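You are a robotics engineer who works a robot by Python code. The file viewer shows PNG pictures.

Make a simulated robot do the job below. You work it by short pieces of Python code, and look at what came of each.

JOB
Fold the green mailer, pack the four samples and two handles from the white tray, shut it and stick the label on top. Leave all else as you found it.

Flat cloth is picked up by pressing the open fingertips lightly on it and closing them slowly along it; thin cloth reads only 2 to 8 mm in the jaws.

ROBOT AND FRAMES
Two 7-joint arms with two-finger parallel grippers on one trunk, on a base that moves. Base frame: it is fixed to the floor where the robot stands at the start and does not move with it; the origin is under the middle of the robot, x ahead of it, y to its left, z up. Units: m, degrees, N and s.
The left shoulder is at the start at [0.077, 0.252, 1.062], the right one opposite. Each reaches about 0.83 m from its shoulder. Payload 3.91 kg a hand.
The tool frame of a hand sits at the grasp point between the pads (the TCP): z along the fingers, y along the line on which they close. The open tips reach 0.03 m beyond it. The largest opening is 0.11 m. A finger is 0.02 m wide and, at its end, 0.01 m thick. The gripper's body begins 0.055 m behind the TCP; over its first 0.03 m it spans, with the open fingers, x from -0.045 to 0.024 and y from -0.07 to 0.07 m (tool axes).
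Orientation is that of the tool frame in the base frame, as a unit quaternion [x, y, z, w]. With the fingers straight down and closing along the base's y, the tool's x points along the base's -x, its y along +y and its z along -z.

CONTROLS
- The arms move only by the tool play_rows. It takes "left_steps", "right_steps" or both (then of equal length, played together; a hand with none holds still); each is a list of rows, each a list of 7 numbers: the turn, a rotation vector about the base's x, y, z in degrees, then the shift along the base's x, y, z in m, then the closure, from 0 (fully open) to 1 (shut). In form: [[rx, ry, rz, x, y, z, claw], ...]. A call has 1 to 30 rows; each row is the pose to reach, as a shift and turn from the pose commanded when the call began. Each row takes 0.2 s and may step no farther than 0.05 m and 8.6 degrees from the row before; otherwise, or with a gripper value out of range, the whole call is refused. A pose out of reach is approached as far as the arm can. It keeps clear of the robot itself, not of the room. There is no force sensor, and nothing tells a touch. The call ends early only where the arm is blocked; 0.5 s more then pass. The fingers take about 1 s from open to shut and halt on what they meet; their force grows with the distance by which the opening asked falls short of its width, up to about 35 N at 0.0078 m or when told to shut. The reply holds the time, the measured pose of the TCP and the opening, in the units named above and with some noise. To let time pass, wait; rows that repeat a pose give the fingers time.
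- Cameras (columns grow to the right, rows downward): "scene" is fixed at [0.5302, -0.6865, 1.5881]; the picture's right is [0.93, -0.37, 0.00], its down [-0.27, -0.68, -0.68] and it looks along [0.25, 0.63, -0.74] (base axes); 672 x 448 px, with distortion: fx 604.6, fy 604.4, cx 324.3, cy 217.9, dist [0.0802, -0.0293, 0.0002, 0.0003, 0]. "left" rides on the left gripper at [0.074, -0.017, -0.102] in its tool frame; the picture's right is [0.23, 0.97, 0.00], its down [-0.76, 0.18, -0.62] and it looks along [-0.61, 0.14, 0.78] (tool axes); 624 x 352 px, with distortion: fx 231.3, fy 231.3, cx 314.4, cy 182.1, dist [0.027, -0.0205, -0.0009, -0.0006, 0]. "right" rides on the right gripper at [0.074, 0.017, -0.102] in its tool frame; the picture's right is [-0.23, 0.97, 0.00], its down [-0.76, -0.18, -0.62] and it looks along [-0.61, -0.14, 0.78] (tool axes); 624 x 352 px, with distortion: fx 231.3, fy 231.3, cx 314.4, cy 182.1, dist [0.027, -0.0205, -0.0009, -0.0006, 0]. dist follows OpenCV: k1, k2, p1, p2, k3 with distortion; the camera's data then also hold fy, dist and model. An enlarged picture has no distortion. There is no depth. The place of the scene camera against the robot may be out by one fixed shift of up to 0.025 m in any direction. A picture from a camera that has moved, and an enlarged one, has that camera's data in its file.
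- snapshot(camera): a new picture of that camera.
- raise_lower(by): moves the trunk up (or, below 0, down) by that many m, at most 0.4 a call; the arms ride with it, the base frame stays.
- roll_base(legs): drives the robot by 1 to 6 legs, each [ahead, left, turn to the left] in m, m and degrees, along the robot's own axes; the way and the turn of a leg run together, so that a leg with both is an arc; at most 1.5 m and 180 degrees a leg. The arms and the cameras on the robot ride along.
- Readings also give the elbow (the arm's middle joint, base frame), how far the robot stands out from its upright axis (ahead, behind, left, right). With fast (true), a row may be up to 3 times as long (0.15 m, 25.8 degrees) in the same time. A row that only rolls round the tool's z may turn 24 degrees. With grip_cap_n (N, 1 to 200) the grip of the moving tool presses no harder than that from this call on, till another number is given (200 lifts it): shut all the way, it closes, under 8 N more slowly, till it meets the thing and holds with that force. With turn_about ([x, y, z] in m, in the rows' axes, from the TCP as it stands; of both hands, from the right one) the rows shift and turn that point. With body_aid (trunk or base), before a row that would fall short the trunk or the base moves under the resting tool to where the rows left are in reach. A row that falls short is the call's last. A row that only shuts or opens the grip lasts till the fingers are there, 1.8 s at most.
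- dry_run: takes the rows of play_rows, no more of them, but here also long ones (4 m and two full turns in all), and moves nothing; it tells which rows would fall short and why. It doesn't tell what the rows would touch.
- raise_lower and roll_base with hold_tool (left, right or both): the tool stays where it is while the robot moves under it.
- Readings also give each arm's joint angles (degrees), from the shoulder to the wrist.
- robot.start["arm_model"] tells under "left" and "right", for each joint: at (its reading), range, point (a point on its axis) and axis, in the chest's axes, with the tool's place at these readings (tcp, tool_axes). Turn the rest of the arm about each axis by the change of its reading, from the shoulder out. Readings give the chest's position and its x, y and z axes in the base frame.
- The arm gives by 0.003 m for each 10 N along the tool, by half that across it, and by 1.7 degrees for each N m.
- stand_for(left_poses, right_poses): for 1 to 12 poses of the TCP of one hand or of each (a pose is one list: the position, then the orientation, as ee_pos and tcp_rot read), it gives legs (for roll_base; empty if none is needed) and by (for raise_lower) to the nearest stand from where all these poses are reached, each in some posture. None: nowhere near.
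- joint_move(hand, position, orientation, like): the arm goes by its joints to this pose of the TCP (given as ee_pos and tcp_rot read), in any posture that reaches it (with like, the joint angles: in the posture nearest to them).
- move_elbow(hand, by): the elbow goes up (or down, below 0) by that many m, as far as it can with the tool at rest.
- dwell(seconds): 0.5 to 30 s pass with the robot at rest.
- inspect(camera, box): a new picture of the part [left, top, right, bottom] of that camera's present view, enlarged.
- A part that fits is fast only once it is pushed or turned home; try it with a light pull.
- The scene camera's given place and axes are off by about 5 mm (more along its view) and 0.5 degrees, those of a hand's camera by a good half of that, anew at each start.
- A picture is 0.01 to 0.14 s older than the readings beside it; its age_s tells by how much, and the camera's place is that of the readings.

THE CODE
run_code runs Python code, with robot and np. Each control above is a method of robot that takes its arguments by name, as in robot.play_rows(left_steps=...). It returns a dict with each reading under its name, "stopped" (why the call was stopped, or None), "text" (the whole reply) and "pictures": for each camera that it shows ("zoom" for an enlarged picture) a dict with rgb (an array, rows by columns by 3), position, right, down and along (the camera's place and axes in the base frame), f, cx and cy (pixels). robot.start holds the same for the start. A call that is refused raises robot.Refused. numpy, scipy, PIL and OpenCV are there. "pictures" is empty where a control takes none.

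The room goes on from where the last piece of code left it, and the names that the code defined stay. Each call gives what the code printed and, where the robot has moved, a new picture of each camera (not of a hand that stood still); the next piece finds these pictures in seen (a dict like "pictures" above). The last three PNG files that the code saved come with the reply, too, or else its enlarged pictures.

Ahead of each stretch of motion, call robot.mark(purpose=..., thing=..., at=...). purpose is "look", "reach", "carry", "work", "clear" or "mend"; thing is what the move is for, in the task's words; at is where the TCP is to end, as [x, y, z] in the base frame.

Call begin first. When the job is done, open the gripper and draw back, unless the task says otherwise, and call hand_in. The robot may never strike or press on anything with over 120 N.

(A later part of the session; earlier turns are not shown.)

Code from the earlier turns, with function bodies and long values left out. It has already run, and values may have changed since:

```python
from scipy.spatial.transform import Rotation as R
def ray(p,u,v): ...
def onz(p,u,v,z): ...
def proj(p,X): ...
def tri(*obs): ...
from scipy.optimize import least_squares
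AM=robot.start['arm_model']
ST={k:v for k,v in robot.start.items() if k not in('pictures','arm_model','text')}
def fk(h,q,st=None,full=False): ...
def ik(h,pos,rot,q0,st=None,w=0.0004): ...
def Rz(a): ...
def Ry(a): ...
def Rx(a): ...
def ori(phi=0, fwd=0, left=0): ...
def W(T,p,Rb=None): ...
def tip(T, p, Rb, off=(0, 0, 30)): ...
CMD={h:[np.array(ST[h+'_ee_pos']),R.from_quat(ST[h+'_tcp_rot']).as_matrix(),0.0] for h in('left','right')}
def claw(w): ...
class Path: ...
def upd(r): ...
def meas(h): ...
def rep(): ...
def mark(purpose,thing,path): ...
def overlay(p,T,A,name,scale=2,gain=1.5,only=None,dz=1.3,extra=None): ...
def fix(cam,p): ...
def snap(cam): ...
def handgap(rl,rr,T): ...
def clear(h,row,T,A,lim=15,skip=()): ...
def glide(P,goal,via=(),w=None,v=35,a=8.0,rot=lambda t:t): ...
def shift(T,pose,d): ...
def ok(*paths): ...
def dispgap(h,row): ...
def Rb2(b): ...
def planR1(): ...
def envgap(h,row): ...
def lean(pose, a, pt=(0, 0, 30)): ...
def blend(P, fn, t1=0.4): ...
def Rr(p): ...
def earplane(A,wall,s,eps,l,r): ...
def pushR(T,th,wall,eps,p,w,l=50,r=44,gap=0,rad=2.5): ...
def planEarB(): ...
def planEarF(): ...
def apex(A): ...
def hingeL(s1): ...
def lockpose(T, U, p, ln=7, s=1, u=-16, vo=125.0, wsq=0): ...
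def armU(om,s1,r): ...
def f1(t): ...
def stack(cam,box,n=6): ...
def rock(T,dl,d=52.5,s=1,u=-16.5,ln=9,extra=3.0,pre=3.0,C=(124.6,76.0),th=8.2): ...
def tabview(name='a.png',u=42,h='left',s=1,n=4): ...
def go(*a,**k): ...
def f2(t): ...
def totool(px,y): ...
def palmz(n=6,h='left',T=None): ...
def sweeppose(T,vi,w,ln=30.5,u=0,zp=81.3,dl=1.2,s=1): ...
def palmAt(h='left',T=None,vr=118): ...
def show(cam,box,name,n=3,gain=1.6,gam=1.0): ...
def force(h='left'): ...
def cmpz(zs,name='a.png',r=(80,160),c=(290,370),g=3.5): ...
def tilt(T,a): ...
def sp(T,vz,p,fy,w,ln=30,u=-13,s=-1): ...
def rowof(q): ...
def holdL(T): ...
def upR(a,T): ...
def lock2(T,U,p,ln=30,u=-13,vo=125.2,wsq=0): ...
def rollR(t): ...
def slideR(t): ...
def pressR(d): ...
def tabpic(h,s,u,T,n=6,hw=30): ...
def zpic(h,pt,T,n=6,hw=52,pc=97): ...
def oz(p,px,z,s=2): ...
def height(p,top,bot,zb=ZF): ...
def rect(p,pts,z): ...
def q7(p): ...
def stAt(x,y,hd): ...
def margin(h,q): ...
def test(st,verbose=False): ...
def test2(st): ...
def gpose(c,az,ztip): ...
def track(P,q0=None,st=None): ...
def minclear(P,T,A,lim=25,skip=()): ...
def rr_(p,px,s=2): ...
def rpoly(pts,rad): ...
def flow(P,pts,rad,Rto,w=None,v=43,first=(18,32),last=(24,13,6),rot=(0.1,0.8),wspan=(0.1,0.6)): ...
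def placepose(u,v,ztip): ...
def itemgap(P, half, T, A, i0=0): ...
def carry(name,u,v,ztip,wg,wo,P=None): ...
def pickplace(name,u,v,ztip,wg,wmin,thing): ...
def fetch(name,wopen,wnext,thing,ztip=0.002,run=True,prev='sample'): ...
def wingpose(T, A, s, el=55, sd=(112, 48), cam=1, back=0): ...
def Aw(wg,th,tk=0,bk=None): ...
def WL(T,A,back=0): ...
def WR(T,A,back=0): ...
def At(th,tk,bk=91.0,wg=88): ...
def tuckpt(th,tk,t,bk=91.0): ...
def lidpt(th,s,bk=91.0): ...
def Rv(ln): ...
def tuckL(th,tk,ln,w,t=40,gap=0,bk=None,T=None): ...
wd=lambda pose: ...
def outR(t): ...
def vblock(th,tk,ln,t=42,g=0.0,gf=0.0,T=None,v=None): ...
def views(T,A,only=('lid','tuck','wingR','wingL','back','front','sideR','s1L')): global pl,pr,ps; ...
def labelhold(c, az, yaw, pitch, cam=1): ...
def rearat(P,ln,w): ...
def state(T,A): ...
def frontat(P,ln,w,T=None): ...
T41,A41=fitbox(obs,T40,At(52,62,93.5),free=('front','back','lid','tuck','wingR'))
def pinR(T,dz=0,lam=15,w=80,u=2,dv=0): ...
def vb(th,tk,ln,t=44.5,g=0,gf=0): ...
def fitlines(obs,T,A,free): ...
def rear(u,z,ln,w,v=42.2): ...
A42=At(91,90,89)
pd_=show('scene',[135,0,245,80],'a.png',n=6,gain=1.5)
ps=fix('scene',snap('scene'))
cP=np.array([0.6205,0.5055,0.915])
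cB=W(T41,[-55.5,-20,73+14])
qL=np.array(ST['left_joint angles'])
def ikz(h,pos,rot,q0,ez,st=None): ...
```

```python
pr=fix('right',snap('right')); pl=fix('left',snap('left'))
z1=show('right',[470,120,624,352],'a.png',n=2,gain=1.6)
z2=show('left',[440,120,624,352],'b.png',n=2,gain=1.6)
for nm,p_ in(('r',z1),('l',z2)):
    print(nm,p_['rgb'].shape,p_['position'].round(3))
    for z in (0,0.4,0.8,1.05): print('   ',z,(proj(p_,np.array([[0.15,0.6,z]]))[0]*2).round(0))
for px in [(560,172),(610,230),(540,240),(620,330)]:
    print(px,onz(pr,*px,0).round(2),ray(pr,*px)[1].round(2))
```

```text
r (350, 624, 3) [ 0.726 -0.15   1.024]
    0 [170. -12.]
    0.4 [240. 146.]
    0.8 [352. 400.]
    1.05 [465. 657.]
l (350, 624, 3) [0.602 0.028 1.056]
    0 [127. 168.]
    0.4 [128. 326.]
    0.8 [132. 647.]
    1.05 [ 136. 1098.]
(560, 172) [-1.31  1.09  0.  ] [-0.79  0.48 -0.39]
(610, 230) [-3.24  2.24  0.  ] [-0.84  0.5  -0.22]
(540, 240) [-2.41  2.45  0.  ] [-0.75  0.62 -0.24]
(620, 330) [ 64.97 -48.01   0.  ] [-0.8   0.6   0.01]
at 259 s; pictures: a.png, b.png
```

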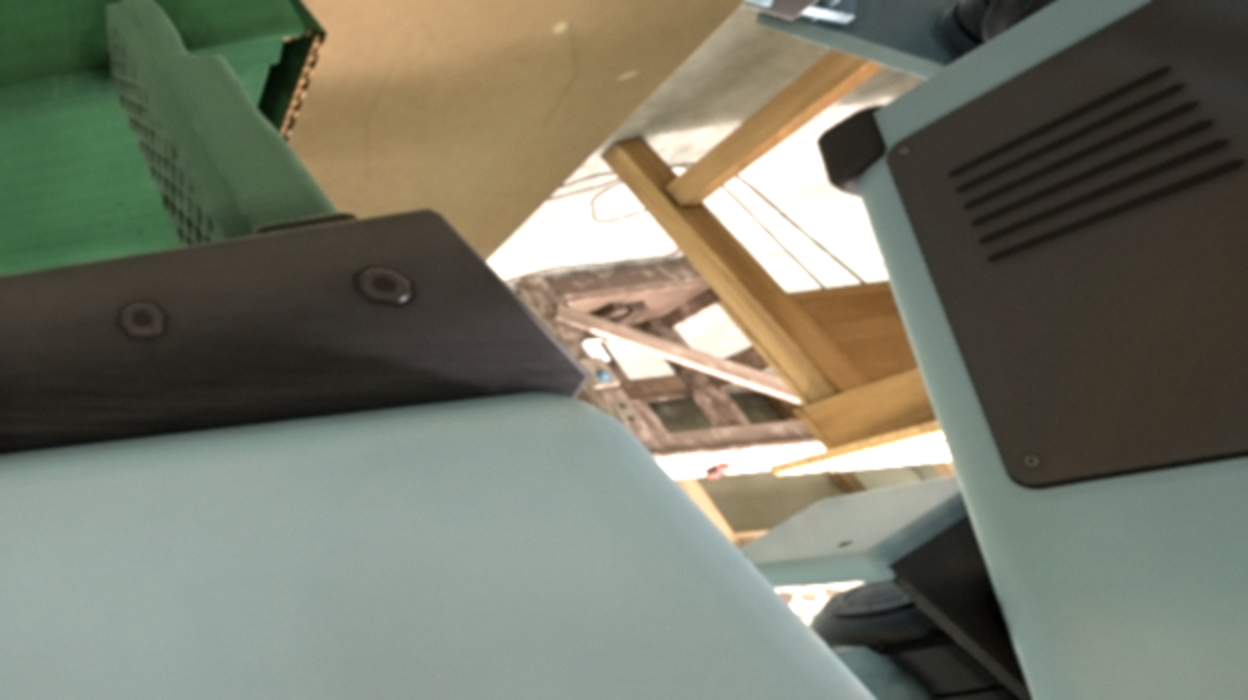

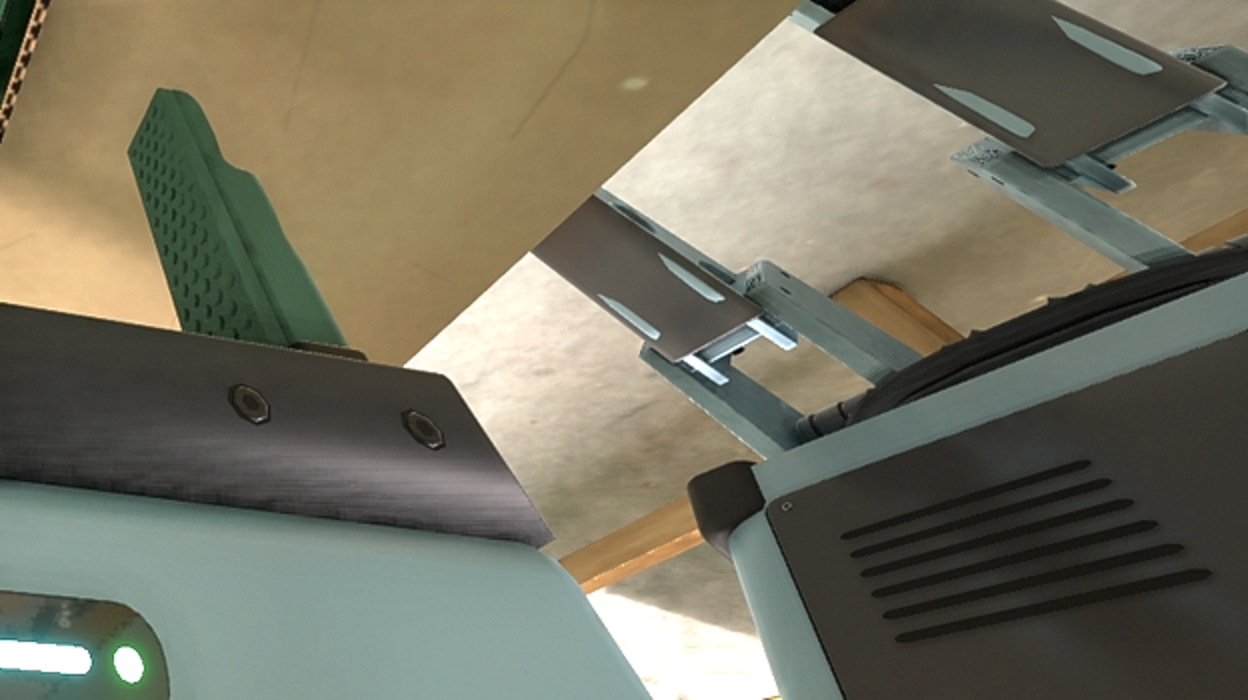

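```python
YW=-18
gp,gr=labelhold(cP,16.3,YW,3,1)
pre=(gp-gr[:,2]*0.06+np.array([0,0,0.035]),gr)
qpre,e,E=ikz('left',pre[0],pre[1],[110,79,-105,107,-50,-30,48],1.06); print(qpre.round(0),e,E.round(3),pre[0])
P=Path('left')
up=tip(T41,[-60,85,135],Rv(22),(0,-20,30))
glide(P,up,via=[shift(T41,(P.cur[0],P.cur[1]),[0,0,35])[0]],w=40,v=30)
print(len(P.rows),minclear(P,T41,A42,25)); q0=track(P)[-1][1]; print(q0)
for t in np.linspace(0,1,11):
    q=q0+(qpre-q0)*t; p_,r_,PP_,AA_=fk('left',q,full=True); row=(p_,r_,claw(40))
    print(round(t,1),p_.round(3),r_[:,2].round(2),r_[:,0].round(2),'elb',PP_[3].round(2),envgap('left',row)['table'],round(dispgap('left',row)),clear('left',row,T41,A42,40),round(handgap(row,tuple(CMD['right']),T41)))
```

```text
[ 128.   93. -117.  120.  -45.  -25.   38.] 1.8198254855078628e-05 [0.079 0.601 1.06 ] [0.5498 0.5138 0.9534]
3 ({}, {'tray': 279.0, 'card': 238.0, 'table': 93.4})
[141.  23. -95. 107. -94.  89.   4.]
0.0 [0.56  0.133 0.995] [ 0.36  0.11 -0.93] [ 0.29 -0.96 -0.  ] elb [0.39 0.4  1.18] 115.7 321 {} 131
0.1 [0.561 0.146 0.974] [ 0.29 -0.07 -0.95] [ 0.39 -0.9   0.19] elb [0.38 0.44 1.16] 96.5 298 {'fing/front': 28.6, 'fing/lid': 35.9, 'fing/tuck': 37.2, 'fing/wingL': 36.4, 'fing/efL': 37.1, 'fing/sideL': 36.7, 'fing/s1L': 34.3, 'fing/s2L': 34.3} 150
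0.2 [0.562 0.159 0.961] [ 0.25 -0.26 -0.93] [ 0.52 -0.77  0.36] elb [0.36 0.47 1.15] 87.0 262 {'fing/front': 20.0, 'fing/lid': 18.1, 'fing/tuck': 23.3, 'fing/wingL': 18.1, 'fing/efL': 18.3, 'fing/sideL': 15.7, 'fing/s1L': 14.4, 'fing/s2L': 14.4} 178
0.3 [0.564 0.174 0.954] [ 0.26 -0.44 -0.86] [ 0.65 -0.58  0.49] elb [0.33 0.51 1.14] 78.9 231 {'fing/front': 15.2, 'fing/lid': 13.8, 'fing/tuck': 24.3, 'fing/wingL': 13.9, 'fing/efL': 9.5, 'fing/sideL': 5.1, 'fing/s1L': 5.1, 'fing/s2L': 8.4} 212
0.4 [0.569 0.194 0.954] [ 0.31 -0.58 -0.75] [ 0.75 -0.33  0.57] elb [0.3  0.53 1.12] 75.0 198 {'fing/front': 16.9, 'fing/lid': 22.1, 'fing/tuck': 23.3, 'fing/wingL': 22.7, 'fing/efL': 17.1, 'fing/sideL': 12.6, 'fing/s1L': 12.6, 'fing/s2L': 16.9} 221
0.5 [0.577 0.222 0.957] [ 0.41 -0.67 -0.61] [ 0.81 -0.04  0.59] elb [0.27 0.56 1.11] 76.8 168 {'fing/front': 36.8, 'fing/lid': 37.7, 'fing/wingL': 37.7, 'fing/efL': 33.7, 'fing/sideL': 29.5, 'fing/s1L': 29.5, 'fing/s2L': 32.1} 234
0.6 [0.585 0.26  0.963] [ 0.55 -0.7  -0.46] [0.8  0.26 0.55] elb [0.24 0.57 1.1 ] 81.8 132 {} 265
0.7 [0.591 0.309 0.967] [ 0.7  -0.64 -0.32] [0.71 0.55 0.45] elb [0.2  0.59 1.09] 86.4 99 {} 309
0.8 [0.59  0.37  0.968] [ 0.84 -0.5  -0.2 ] [0.54 0.78 0.31] elb [0.16 0.6  1.08] 78.4 82 {} 371
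0.9 [0.578 0.44  0.963] [ 0.95 -0.29 -0.1 ] [0.3  0.94 0.15] elb [0.12 0.6  1.07] 70.0 35 {} 449
1.0 [0.55  0.514 0.953] [ 1.   -0.03 -0.05] [ 0.03  1.   -0.02] elb [0.08 0.6  1.06] 58.7 36 {} 535
at 259 s; pictures: none, as the robot has not moved
```

```python
pre=(gp-gr[:,2]*0.055+np.array([0,0,0.035]),gr)
qpre,e,E=ikz('left',pre[0],pre[1],[110,79,-105,107,-50,-30,48],1.06); print(qpre.round(0),e,E.round(3),pre[0])
P=Path('left')
up=W(T41,[-100,170,175],Ry(-20)@Rx(-10)@ori(-80))
glide(P,up,via=[shift(T41,(P.cur[0],P.cur[1]),[0,5,55])[0]],w=40,v=38)
print(len(P.rows),minclear(P,T41,A42,25)); q0=track(P)[-1][1]; print(q0)
for t in np.linspace(0,1,11):
    q=q0+(qpre-q0)*t; p_,r_,PP_,AA_=fk('left',q,full=True); row=(p_,r_,claw(40))
    print(round(t,1),p_.round(3),r_[:,2].round(2),r_[:,0].round(2),'elb',PP_[3].round(2),envgap('left',row)['table'],round(dispgap('left',row)),clear('left',row,T41,A42,60),round(handgap(row,tuple(CMD['right']),T41)))
print(ok(P))
```

```text
[ 131.   92. -120.  119.  -44.  -25.   38.] 3.414322031043237e-05 [0.084 0.602 1.06 ] [0.5548 0.5137 0.9532]
5 ({}, {'tray': 296.0, 'card': 244.0, 'table': 99.9})
[136.  44. -85. 120. -92.  87.   5.]
0.0 [0.525 0.214 1.012] [ 0.36 -0.07 -0.93] [ 0.38 -0.9   0.21] elb [0.33 0.5  1.14] 132.8 255 {} 235
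0.1 [0.524 0.214 0.995] [ 0.31 -0.23 -0.92] [ 0.47 -0.81  0.36] elb [0.31 0.52 1.13] 118.5 245 {} 251
0.2 [0.526 0.216 0.983] [ 0.29 -0.39 -0.87] [ 0.58 -0.65  0.49] elb [0.29 0.54 1.12] 110.8 223 {'fing/front': 59.4, 'fing/sideL': 59.1, 'fing/s1L': 59.1} 268
0.3 [0.531 0.222 0.978] [ 0.32 -0.53 -0.79] [ 0.68 -0.45  0.58] elb [0.27 0.56 1.11] 101.6 206 {'fing/front': 57.6, 'fing/efL': 59.7, 'fing/sideL': 56.8, 'fing/s1L': 57.4} 263
0.4 [0.539 0.234 0.978] [ 0.38 -0.64 -0.67] [ 0.76 -0.2   0.62] elb [0.25 0.57 1.11] 98.5 190 {'fing/sideL': 59.2} 262
0.5 [0.551 0.255 0.98 ] [ 0.47 -0.7  -0.54] [0.79 0.07 0.61] elb [0.22 0.58 1.1 ] 99.4 163 {} 271
0.6 [0.563 0.287 0.982] [ 0.6  -0.69 -0.4 ] [0.76 0.35 0.54] elb [0.19 0.59 1.09] 102.0 133 {} 296
0.7 [0.574 0.33  0.982] [ 0.74 -0.62 -0.27] [0.67 0.6  0.44] elb [0.17 0.6  1.08] 98.4 106 {} 333
0.8 [0.578 0.384 0.978] [ 0.86 -0.48 -0.17] [0.5  0.81 0.3 ] elb [0.14 0.6  1.07] 87.4 83 {} 387
0.9 [0.573 0.446 0.969] [ 0.96 -0.27 -0.09] [0.29 0.95 0.14] elb [0.11 0.6  1.07] 74.9 37 {} 457
1.0 [0.555 0.514 0.953] [ 1.   -0.03 -0.05] [ 0.03  1.   -0.02] elb [0.08 0.6  1.06] 58.5 31 {} 533
True
at 259 s; pictures: scene
```

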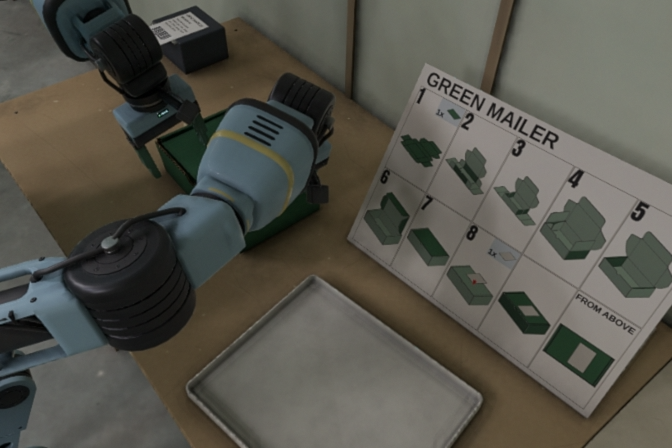

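```python
PR=Path('right')
PR.add(*pinR(T41,-3,dv=0.3),claw(80)).add(*pinR(T41,8,dv=0),claw(80))
hov=W(T41,[25,-85,160],Rx(5)@ori(-90))
glide(PR,hov,via=[shift(T41,(PR.cur[0],PR.cur[1]),[0,0,30])[0]],w=80,v=28)
print(len(PR.rows),minclear(PR,T41,A42,25),track(PR)[-1])
print([round(handgap(a,b,T41)) for a,b in zip(P.rows,PR.rows)])
mark('reach','label',gp)
go(P,PR)
r=robot.joint_move(hand='left',position=[float(x) for x in pre[0]],orientation=[float(x) for x in R.from_matrix(pre[1]).as_quat()],like=[float(x) for x in qpre]); upd(r); print(r['text'])
CMD['left'][0],CMD['left'][1]=pre[0].copy(),pre[1].copy(); rep()
```

```text
5 ({'fing/lid': (5.9, 0), 'fing/wingR': (6.0, 0), 'fing/efR': (3.1, 0), 'fing/ebR': (3.8, 0), 'fing/sideR': (2.1, 0), 'fing/s1R': (0.8, 0), 'fing/s2R': (0.9, 0)}, {'tray': 114.0, 'card': 53.0, 'table': 70.4}) (np.float64(0.0), array([135.,   6., -95.,  43., 106., -95., -62.]))
[95, 128, 144, 157, 170]
left tcp(box) [-99.1 171.8 173.8] dev mm [ 0.9  1.8 -1.2] deg [ 0.05 -0.07  0.12] w 39.9 q [148.  44. -99. 120. -88.  77.   6.]
right tcp(box) [ 25.2 -82.6 160.4] dev mm [0.2 2.4 0.4] deg [-0.    0.    0.12] w 79.6 q [ 137.    6. -102.   45.  113.  -92.  -63.]
t: 264.8
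left_ee_pos: [0.5562, 0.5141, 0.9535]
left_tcp_rot: [0.514, 0.508, 0.477, 0.5]
left_grip_width: 0.0399
left_joint angles: [119.4, 92.4, -107.8, 119.4, -44.4, -24.9, 38.9]
left_elbow: [0.0808, 0.6038, 1.0613]
right_ee_pos: [0.7196, 0.0056, 1.0011]
right_tcp_rot: [0.802, -0.596, -0.035, -0.026]
right_grip_width: 0.0796
right_joint angles: [137.9, 6.1, -102.0, 44.5, 113.0, -92.1, -62.7]
right_elbow: [0.4837, -0.2019, 1.1578]
trunk travel left (down, up): [-0.335, 0.18]
robot x, y, heading: [0.0591, 0.0078, 6.5]
stands out: [0.716, 0.31, 0.651, 0.333]
chest position: [0.1177, 0.0177, 1.0801]
chest axes: [[0.8447, 0.094, -0.5269], [-0.1106, 0.9939, 0.0], [0.5237, 0.0583, 0.8499]]
left tcp(box) [ 14.3 451.2 113. ] dev mm [1.5 0.  0.3] deg [-0.17 -0.25  0.04] w 39.9 q [ 119.   92. -108.  119.  -44.  -25.   39.]
right tcp(box) [ 25.2 -82.8 160.6] dev mm [0.2 2.2 0.6] deg [-0.    0.    0.12] w 79.6 q [ 138.    6. -102.   44.  113.  -92.  -63.]
at 265 s; pictures: scene, right, left
```

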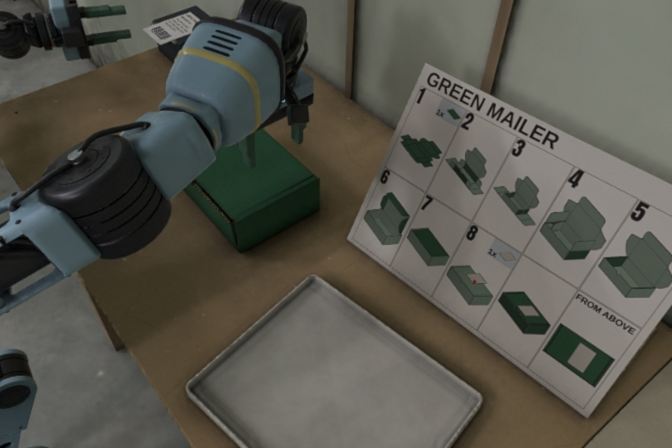

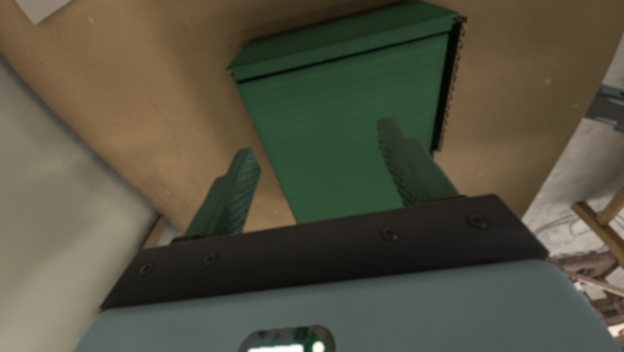

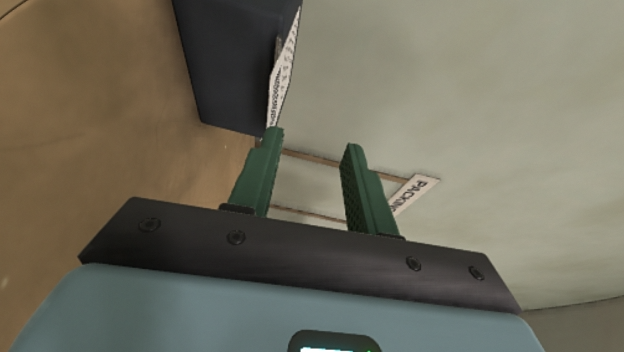

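```python
zl=show('left',[190,0,390,150],'a.png',n=4,gain=1.7)
zs=show('scene',[80,0,220,70],'b.png',n=4,gain=1.5)
zr=show('right',[200,0,500,230],'c.png',n=4,gain=2.0)
print(zl['rgb'].shape,zs['rgb'].shape,zr['rgb'].shape)
C=np.array([[0.610,0.542,0.915],[0.631,0.469,0.915],[0.741,0.501,0.915],[0.720,0.575,0.915]])
print((proj(zl,C)*2).round(0),(proj(zs,C)*2).round(0))
```

```text
(350, 624, 3) (448, 672, 3) (350, 624, 3)
[[525. 355.]
 [502. 710.]
 [614. 372.]
 [664.  20.]] [[ 598.  392.]
 [ 764.  540.]
 [1234.  363.]
 [1058.  224.]]
at 265 s; pictures: a.png, b.png, c.png
```

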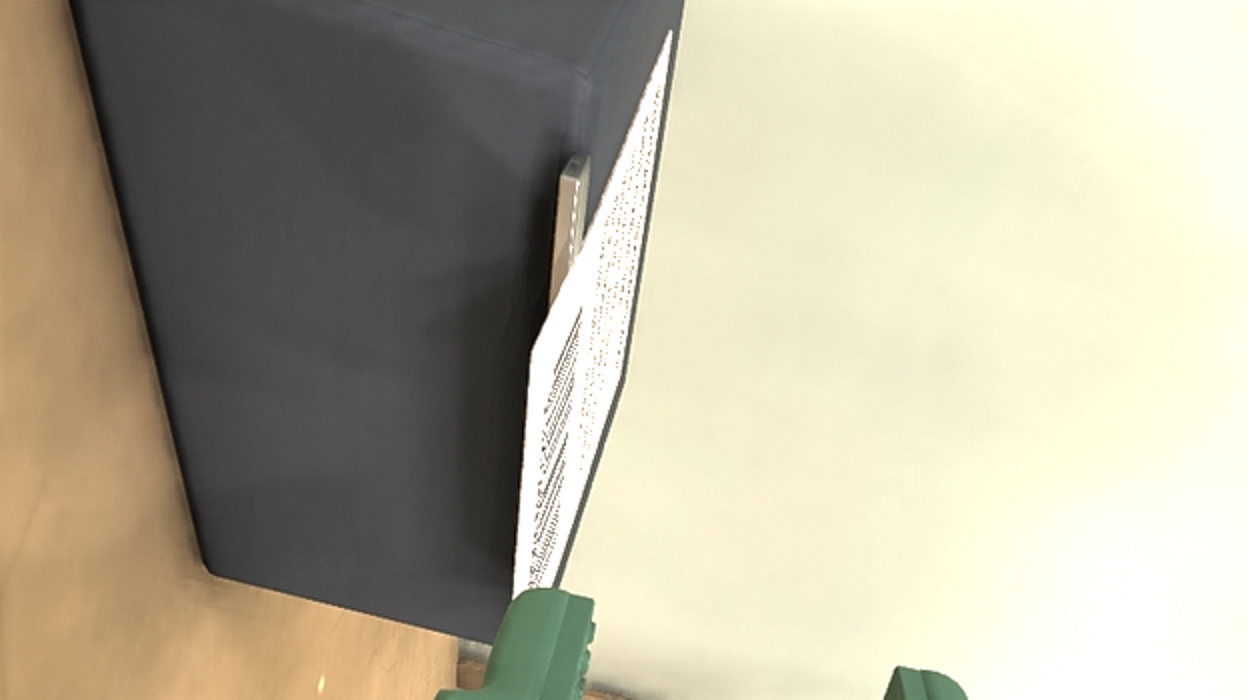

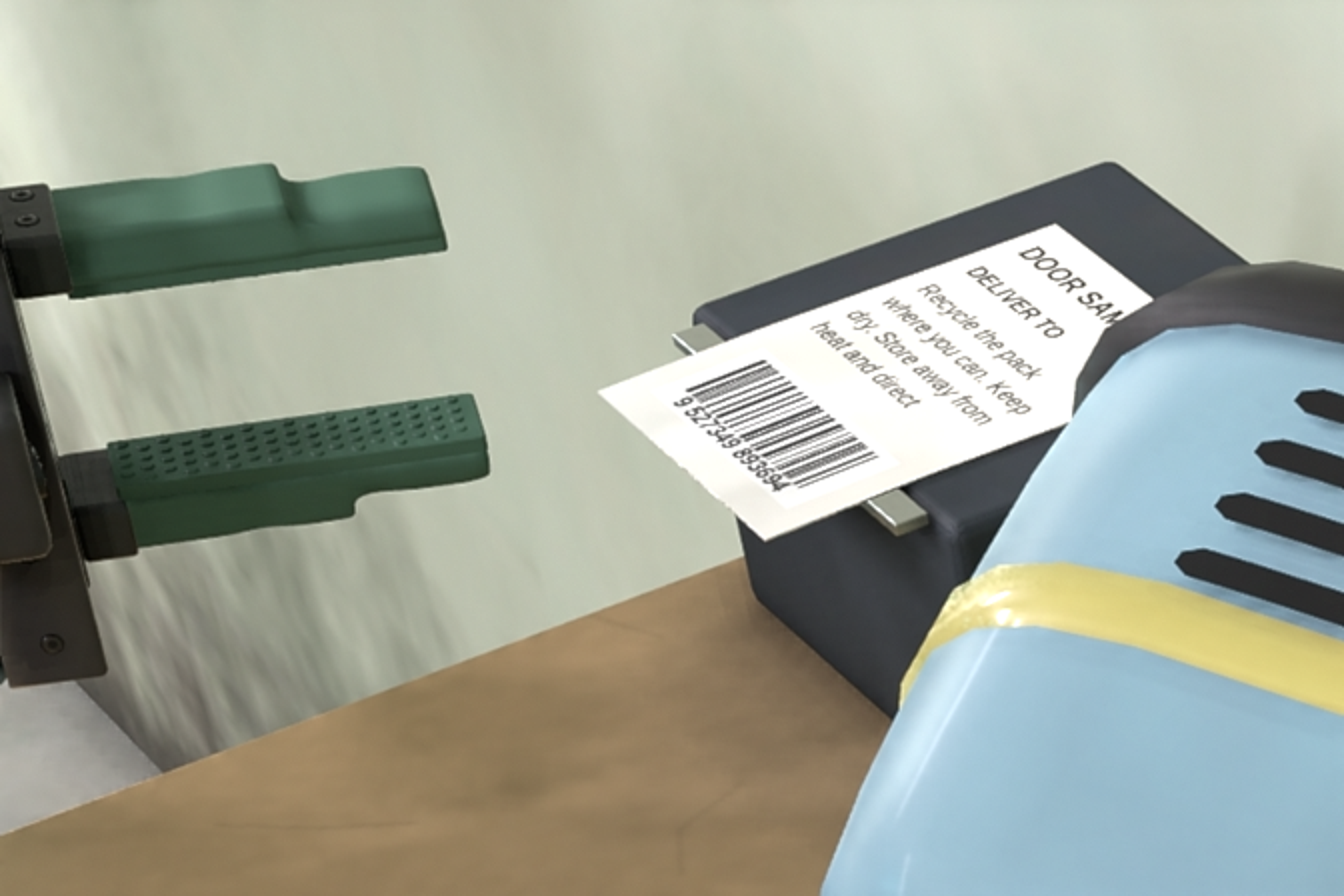

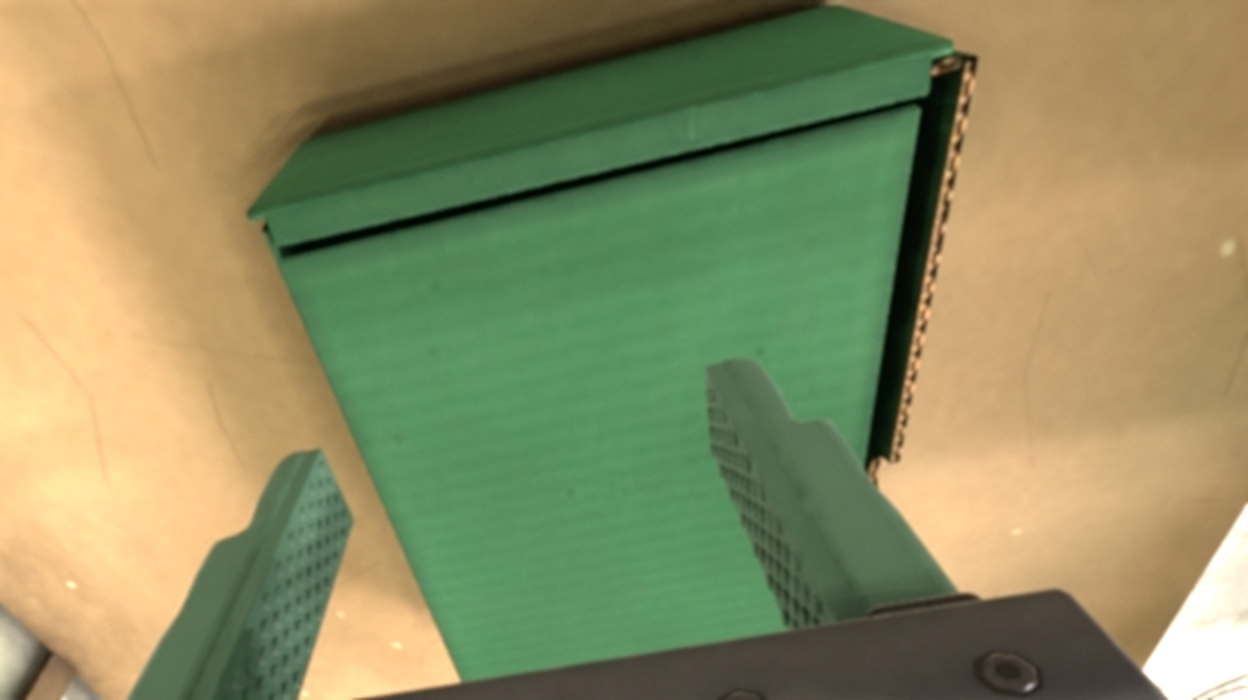

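```python
h2=lambda px:((px[0]+.5)/2-.5,(px[1]+.5)/2-.5)
for nm,a,b in(('FL',(532,350),(598,391)),('BL',(671,30),(1056,224)),('bar',(579,177),(672,335))):
    X,e=tri((zl,*h2(a)),(zs,*h2(b))); print(nm,X.round(4),np.round(np.array(e)*1000,1))
X,e=tri((zl,*h2((620,376))),(pd_,*h2((879,296)))); print('BR',X.round(4),np.round(np.array(e)*1000,1))
pm,rm=meas('left')
print('tips in scene',(proj(zs,np.array([pm+rm@np.array(o)/1000 for o in[(-10,20,30),(10,-20,30),(-10,-20,30)]]))*2).round(0))
print('tips in left',(proj(zl,np.array([pm+rm@np.array(o)/1000 for o in[(10,20,30),(10,-20,30)]]))*2).round(0))
for z in (0.915,0.916,0.917): print(z,oz(zs,(598,391),z).round(4),oz(zs,(765,541),z).round(4),oz(zs,(1056,224),z).round(4))
pr=fix('right',snap('right')); overlay(zr,T41,A42,'r.png',only=('lid','front','sideR','s1R','back'),gain=2.0)
```

```text
FL [0.6102 0.5427 0.9153] [0.4 0.4]
BL [0.7193 0.5737 0.9162] [0.4 0.4]
bar [0.6299 0.5607 0.9153] [0.7 0.7]
BR [0.7406 0.5006 0.9162] [0.2 0.2]
tips in scene [[459. 252.]
 [482. 386.]
 [496. 431.]]
tips in left [[885. 656.]
 [596. 592.]]
0.915 [0.6101 0.5423 0.915 ] [0.631  0.4687 0.915 ] [0.7195 0.5752 0.915 ]
0.916 [0.6099 0.5405 0.916 ] [0.6308 0.467  0.916 ] [0.7192 0.5733 0.916 ]
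0.917 [0.6098 0.5387 0.917 ] [0.6306 0.4653 0.917 ] [0.7189 0.5714 0.917 ]
at 265 s; pictures: r.png
```

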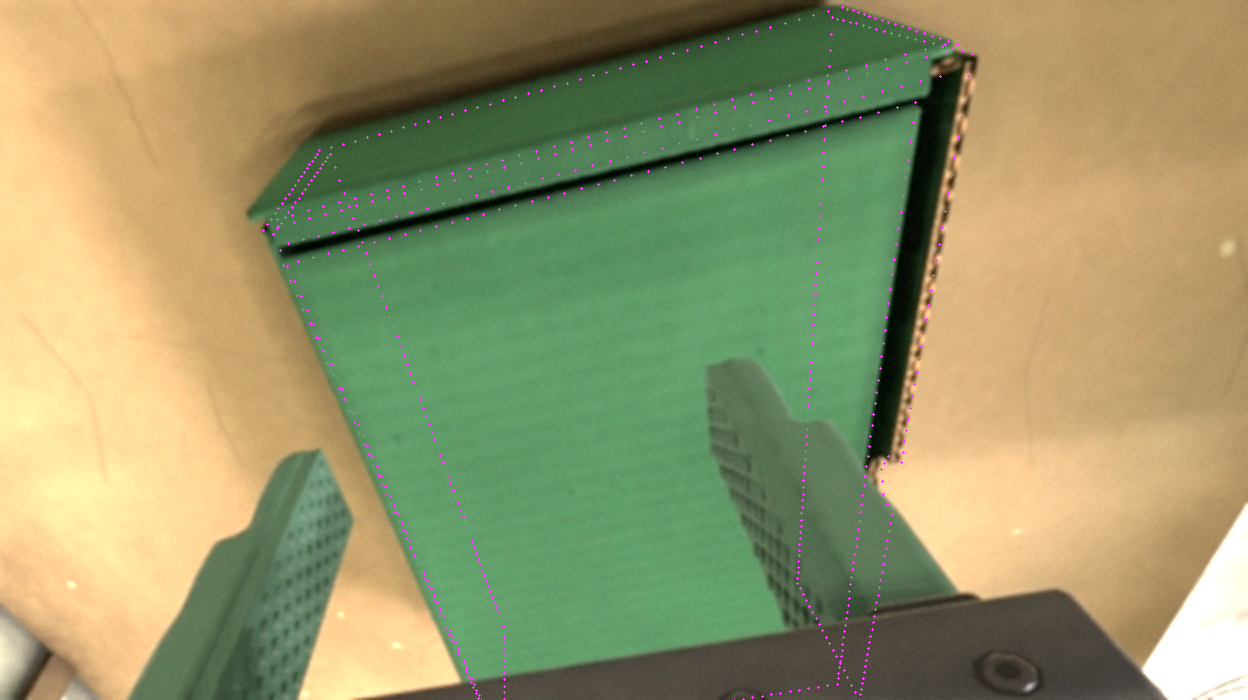

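```python
def lhold(c,az,pitch,yaw=YW,d=0.016):
    Rl=Rz(az)@Ry(pitch); z=Rl@Rz(yaw)@[1,0,0]; x=Rl@Rz(yaw)@[0,1,0]; Rm=np.c_[x,np.cross(z,x),z]
    return np.array(c)+Rl@[d,0,0]-Rm@[0,0,0.03],Rm
cP=np.array([0.6206,0.5055,0.9190])
gp,gr=lhold(cP,16.0,2.0)
gp=gp-np.array([0.001,0.0003,0])
P=Path('left')
for a,b,w in [(-46,23,38),(-38,7,35),(-27,0.5,32),(-13,0,32),(-4,0,32),(0,0,32)]:
    P.add(gp+gr[:,2]*a/1000+[0,0,b/1000],gr,claw(w))
print([ (round(dispgap('left',r_),1),envgap('left',r_)['table']) for r_ in P.rows],track(P)[-1])
mark('reach','label',P)
go(P); print(ST['left_elbow'])
zl=show('left',[190,30,390,200],'a.png',n=3,gain=1.7)
zs=show('scene',[80,0,220,70],'b.png',n=3,gain=1.5)
```

```text
[(np.float64(26.4), np.float64(46.1)), (np.float64(18.9), np.float64(29.8)), (np.float64(12.0), np.float64(23.0)), (np.float64(9.6), np.float64(22.0)), (np.float64(9.6), np.float64(21.7)), (np.float64(9.5), np.float64(21.6))] (np.float64(0.0), array([ 77.,  81., -67., 109., -49., -25.,  40.]))
left tcp(box) [ 60.1 435.3  79.1] dev mm [-0.   1.4  0.2] deg [-0.31 -0.05 -0.12] w 32.2 q [ 119.   81. -114.  108.  -54.  -30.   51.]
right tcp(box) [ 25.4 -82.7 160. ] dev mm [0.4 2.3 0. ] deg [-0.    0.    0.12] w 79.6 q [ 137.    6. -102.   45.  113.  -92.  -63.]
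[0.1491, 0.5991, 1.0562]
at 266 s; pictures: scene, left, a.png, b.png
```

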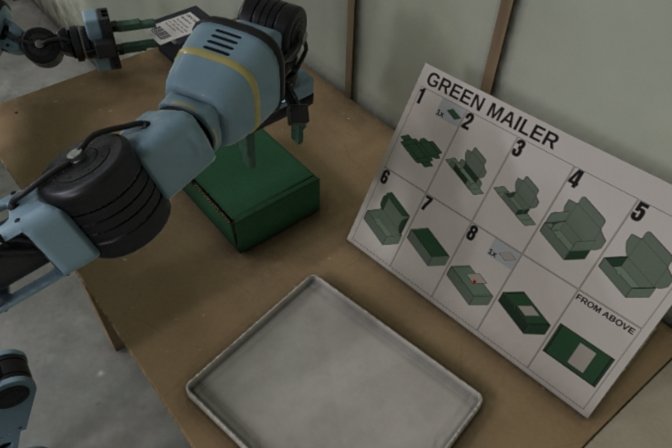

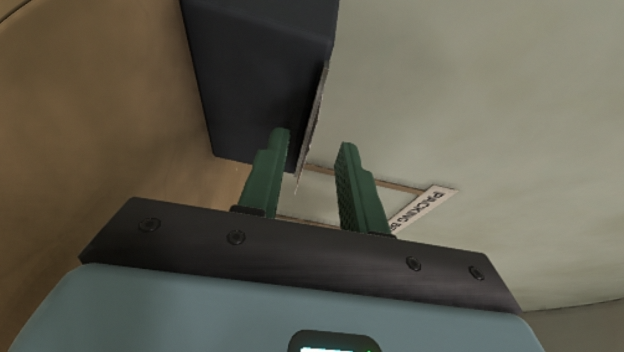

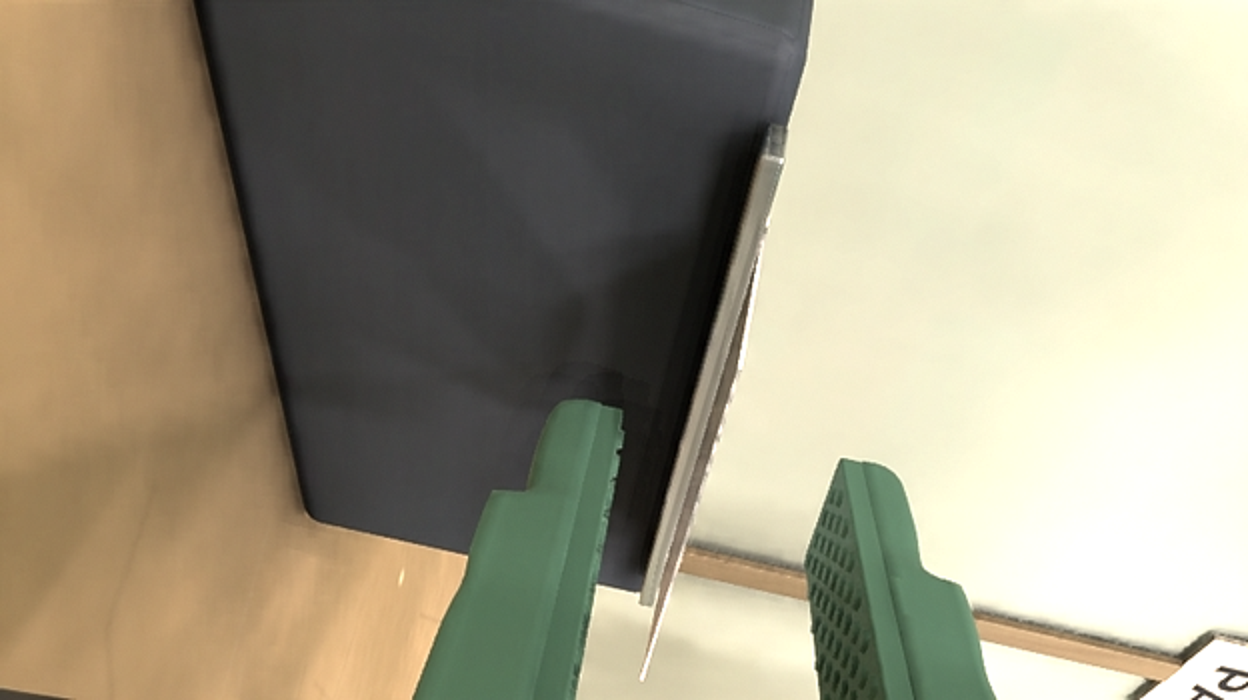

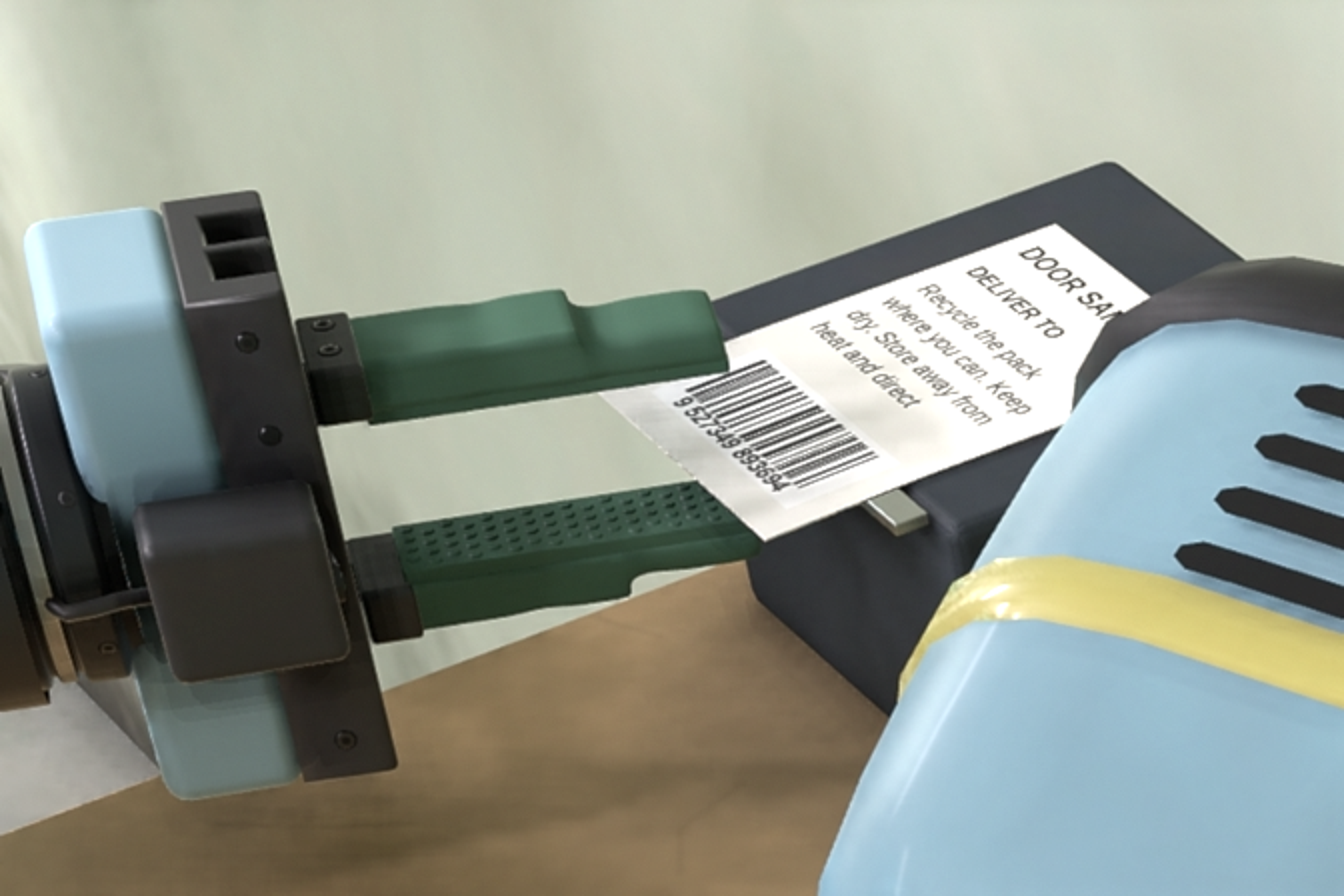

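```python
P=Path('left'); P.add(P.cur[0],P.cur[1],1.0)
mark('work','label',P)
go(P); print(force('left'))
zl=show('left',[190,30,390,200],'a.png',n=3,gain=1.7)
zs=show('scene',[80,0,220,70],'b.png',n=3,gain=1.5)
```

```text
left tcp(box) [ 60.  435.4  79.2] dev mm [-0.1  1.4  0.3] deg [-0.12 -0.04 -0.06] w 0.3 q [ 119.   81. -114.  108.  -54.  -30.   51.]
right tcp(box) [ 25.2 -83.1 159.2] dev mm [ 0.2  1.9 -0.8] deg [-0.    0.    0.12] w 79.6 q [ 137.    6. -102.   45.  113.  -92.  -63.]
(array([1., 9., 8.]), 12)
at 267 s; pictures: scene, left, a.png, b.png
```

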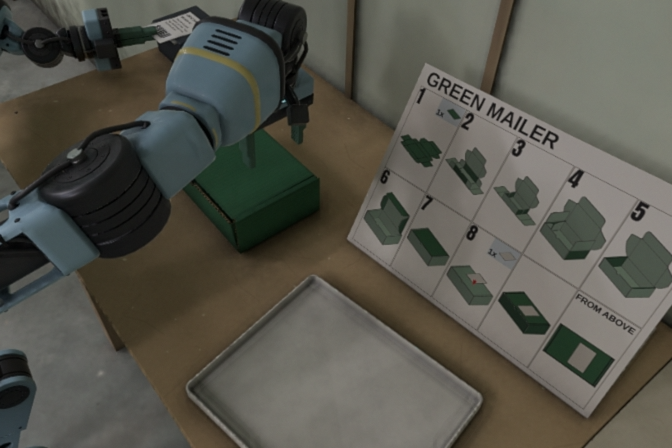

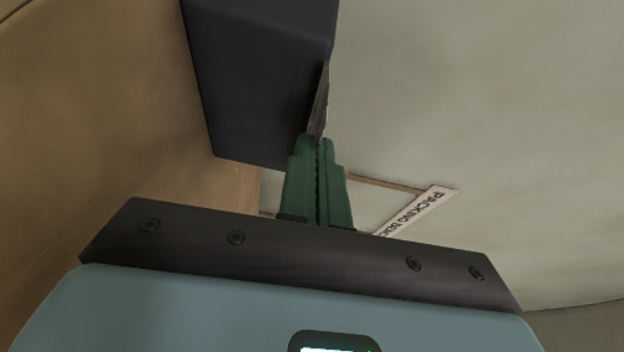

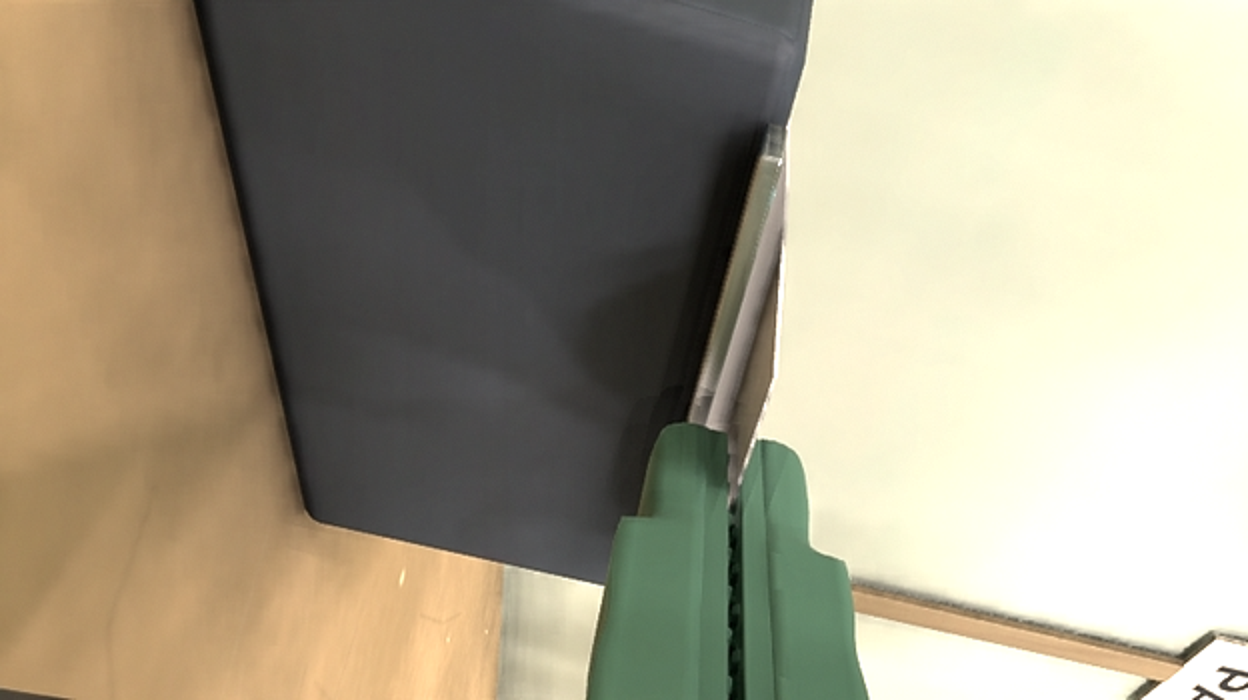

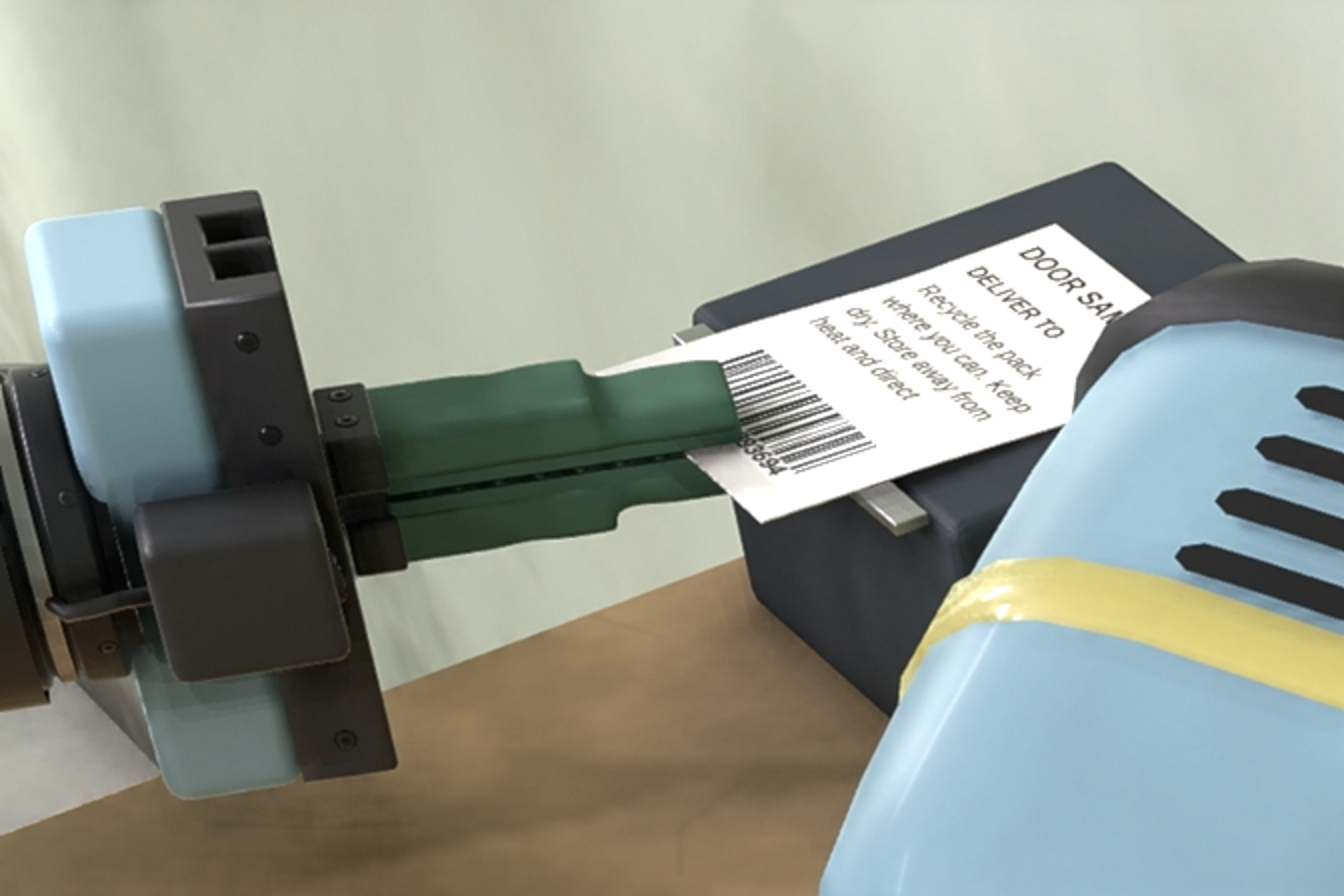

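```python
ax=Rz(16.0)@np.array([1.,0,0])
P=Path('left')
for a,b in [(-1.5,5),(-5,14),(-11,27),(-18,42),(-23,54)]:
    P.add(gp+ax*a/1000+[0,0,b/1000],gr,1.0)
mark('carry','label',lhold(W(T41,[-55.5,-20,88]),16.6,8)[0])
go(P); print(force('left'),ST['left_elbow'])
zl=show('left',[170,0,420,200],'a.png',n=3,gain=1.7)
zs=show('scene',[80,0,240,90],'b.png',n=3,gain=1.5)
```

```text
left tcp(box) [ 38.3 436.1 133.6] dev mm [1.2 1.9 0.7] deg [-0.12 -0.04 -0.06] w 0.3 q [ 124.   88. -110.  117.  -38.  -25.   34.]
right tcp(box) [ 25.2 -83.1 159.3] dev mm [ 0.2  1.9 -0.7] deg [-0.    0.    0.12] w 79.6 q [ 137.    6. -102.   45.  113.  -92.  -63.]
(array([ 7., 13., 11.]), 19) [0.1108, 0.6023, 1.0645]
at 269 s; pictures: scene, left, a.png, b.png
```

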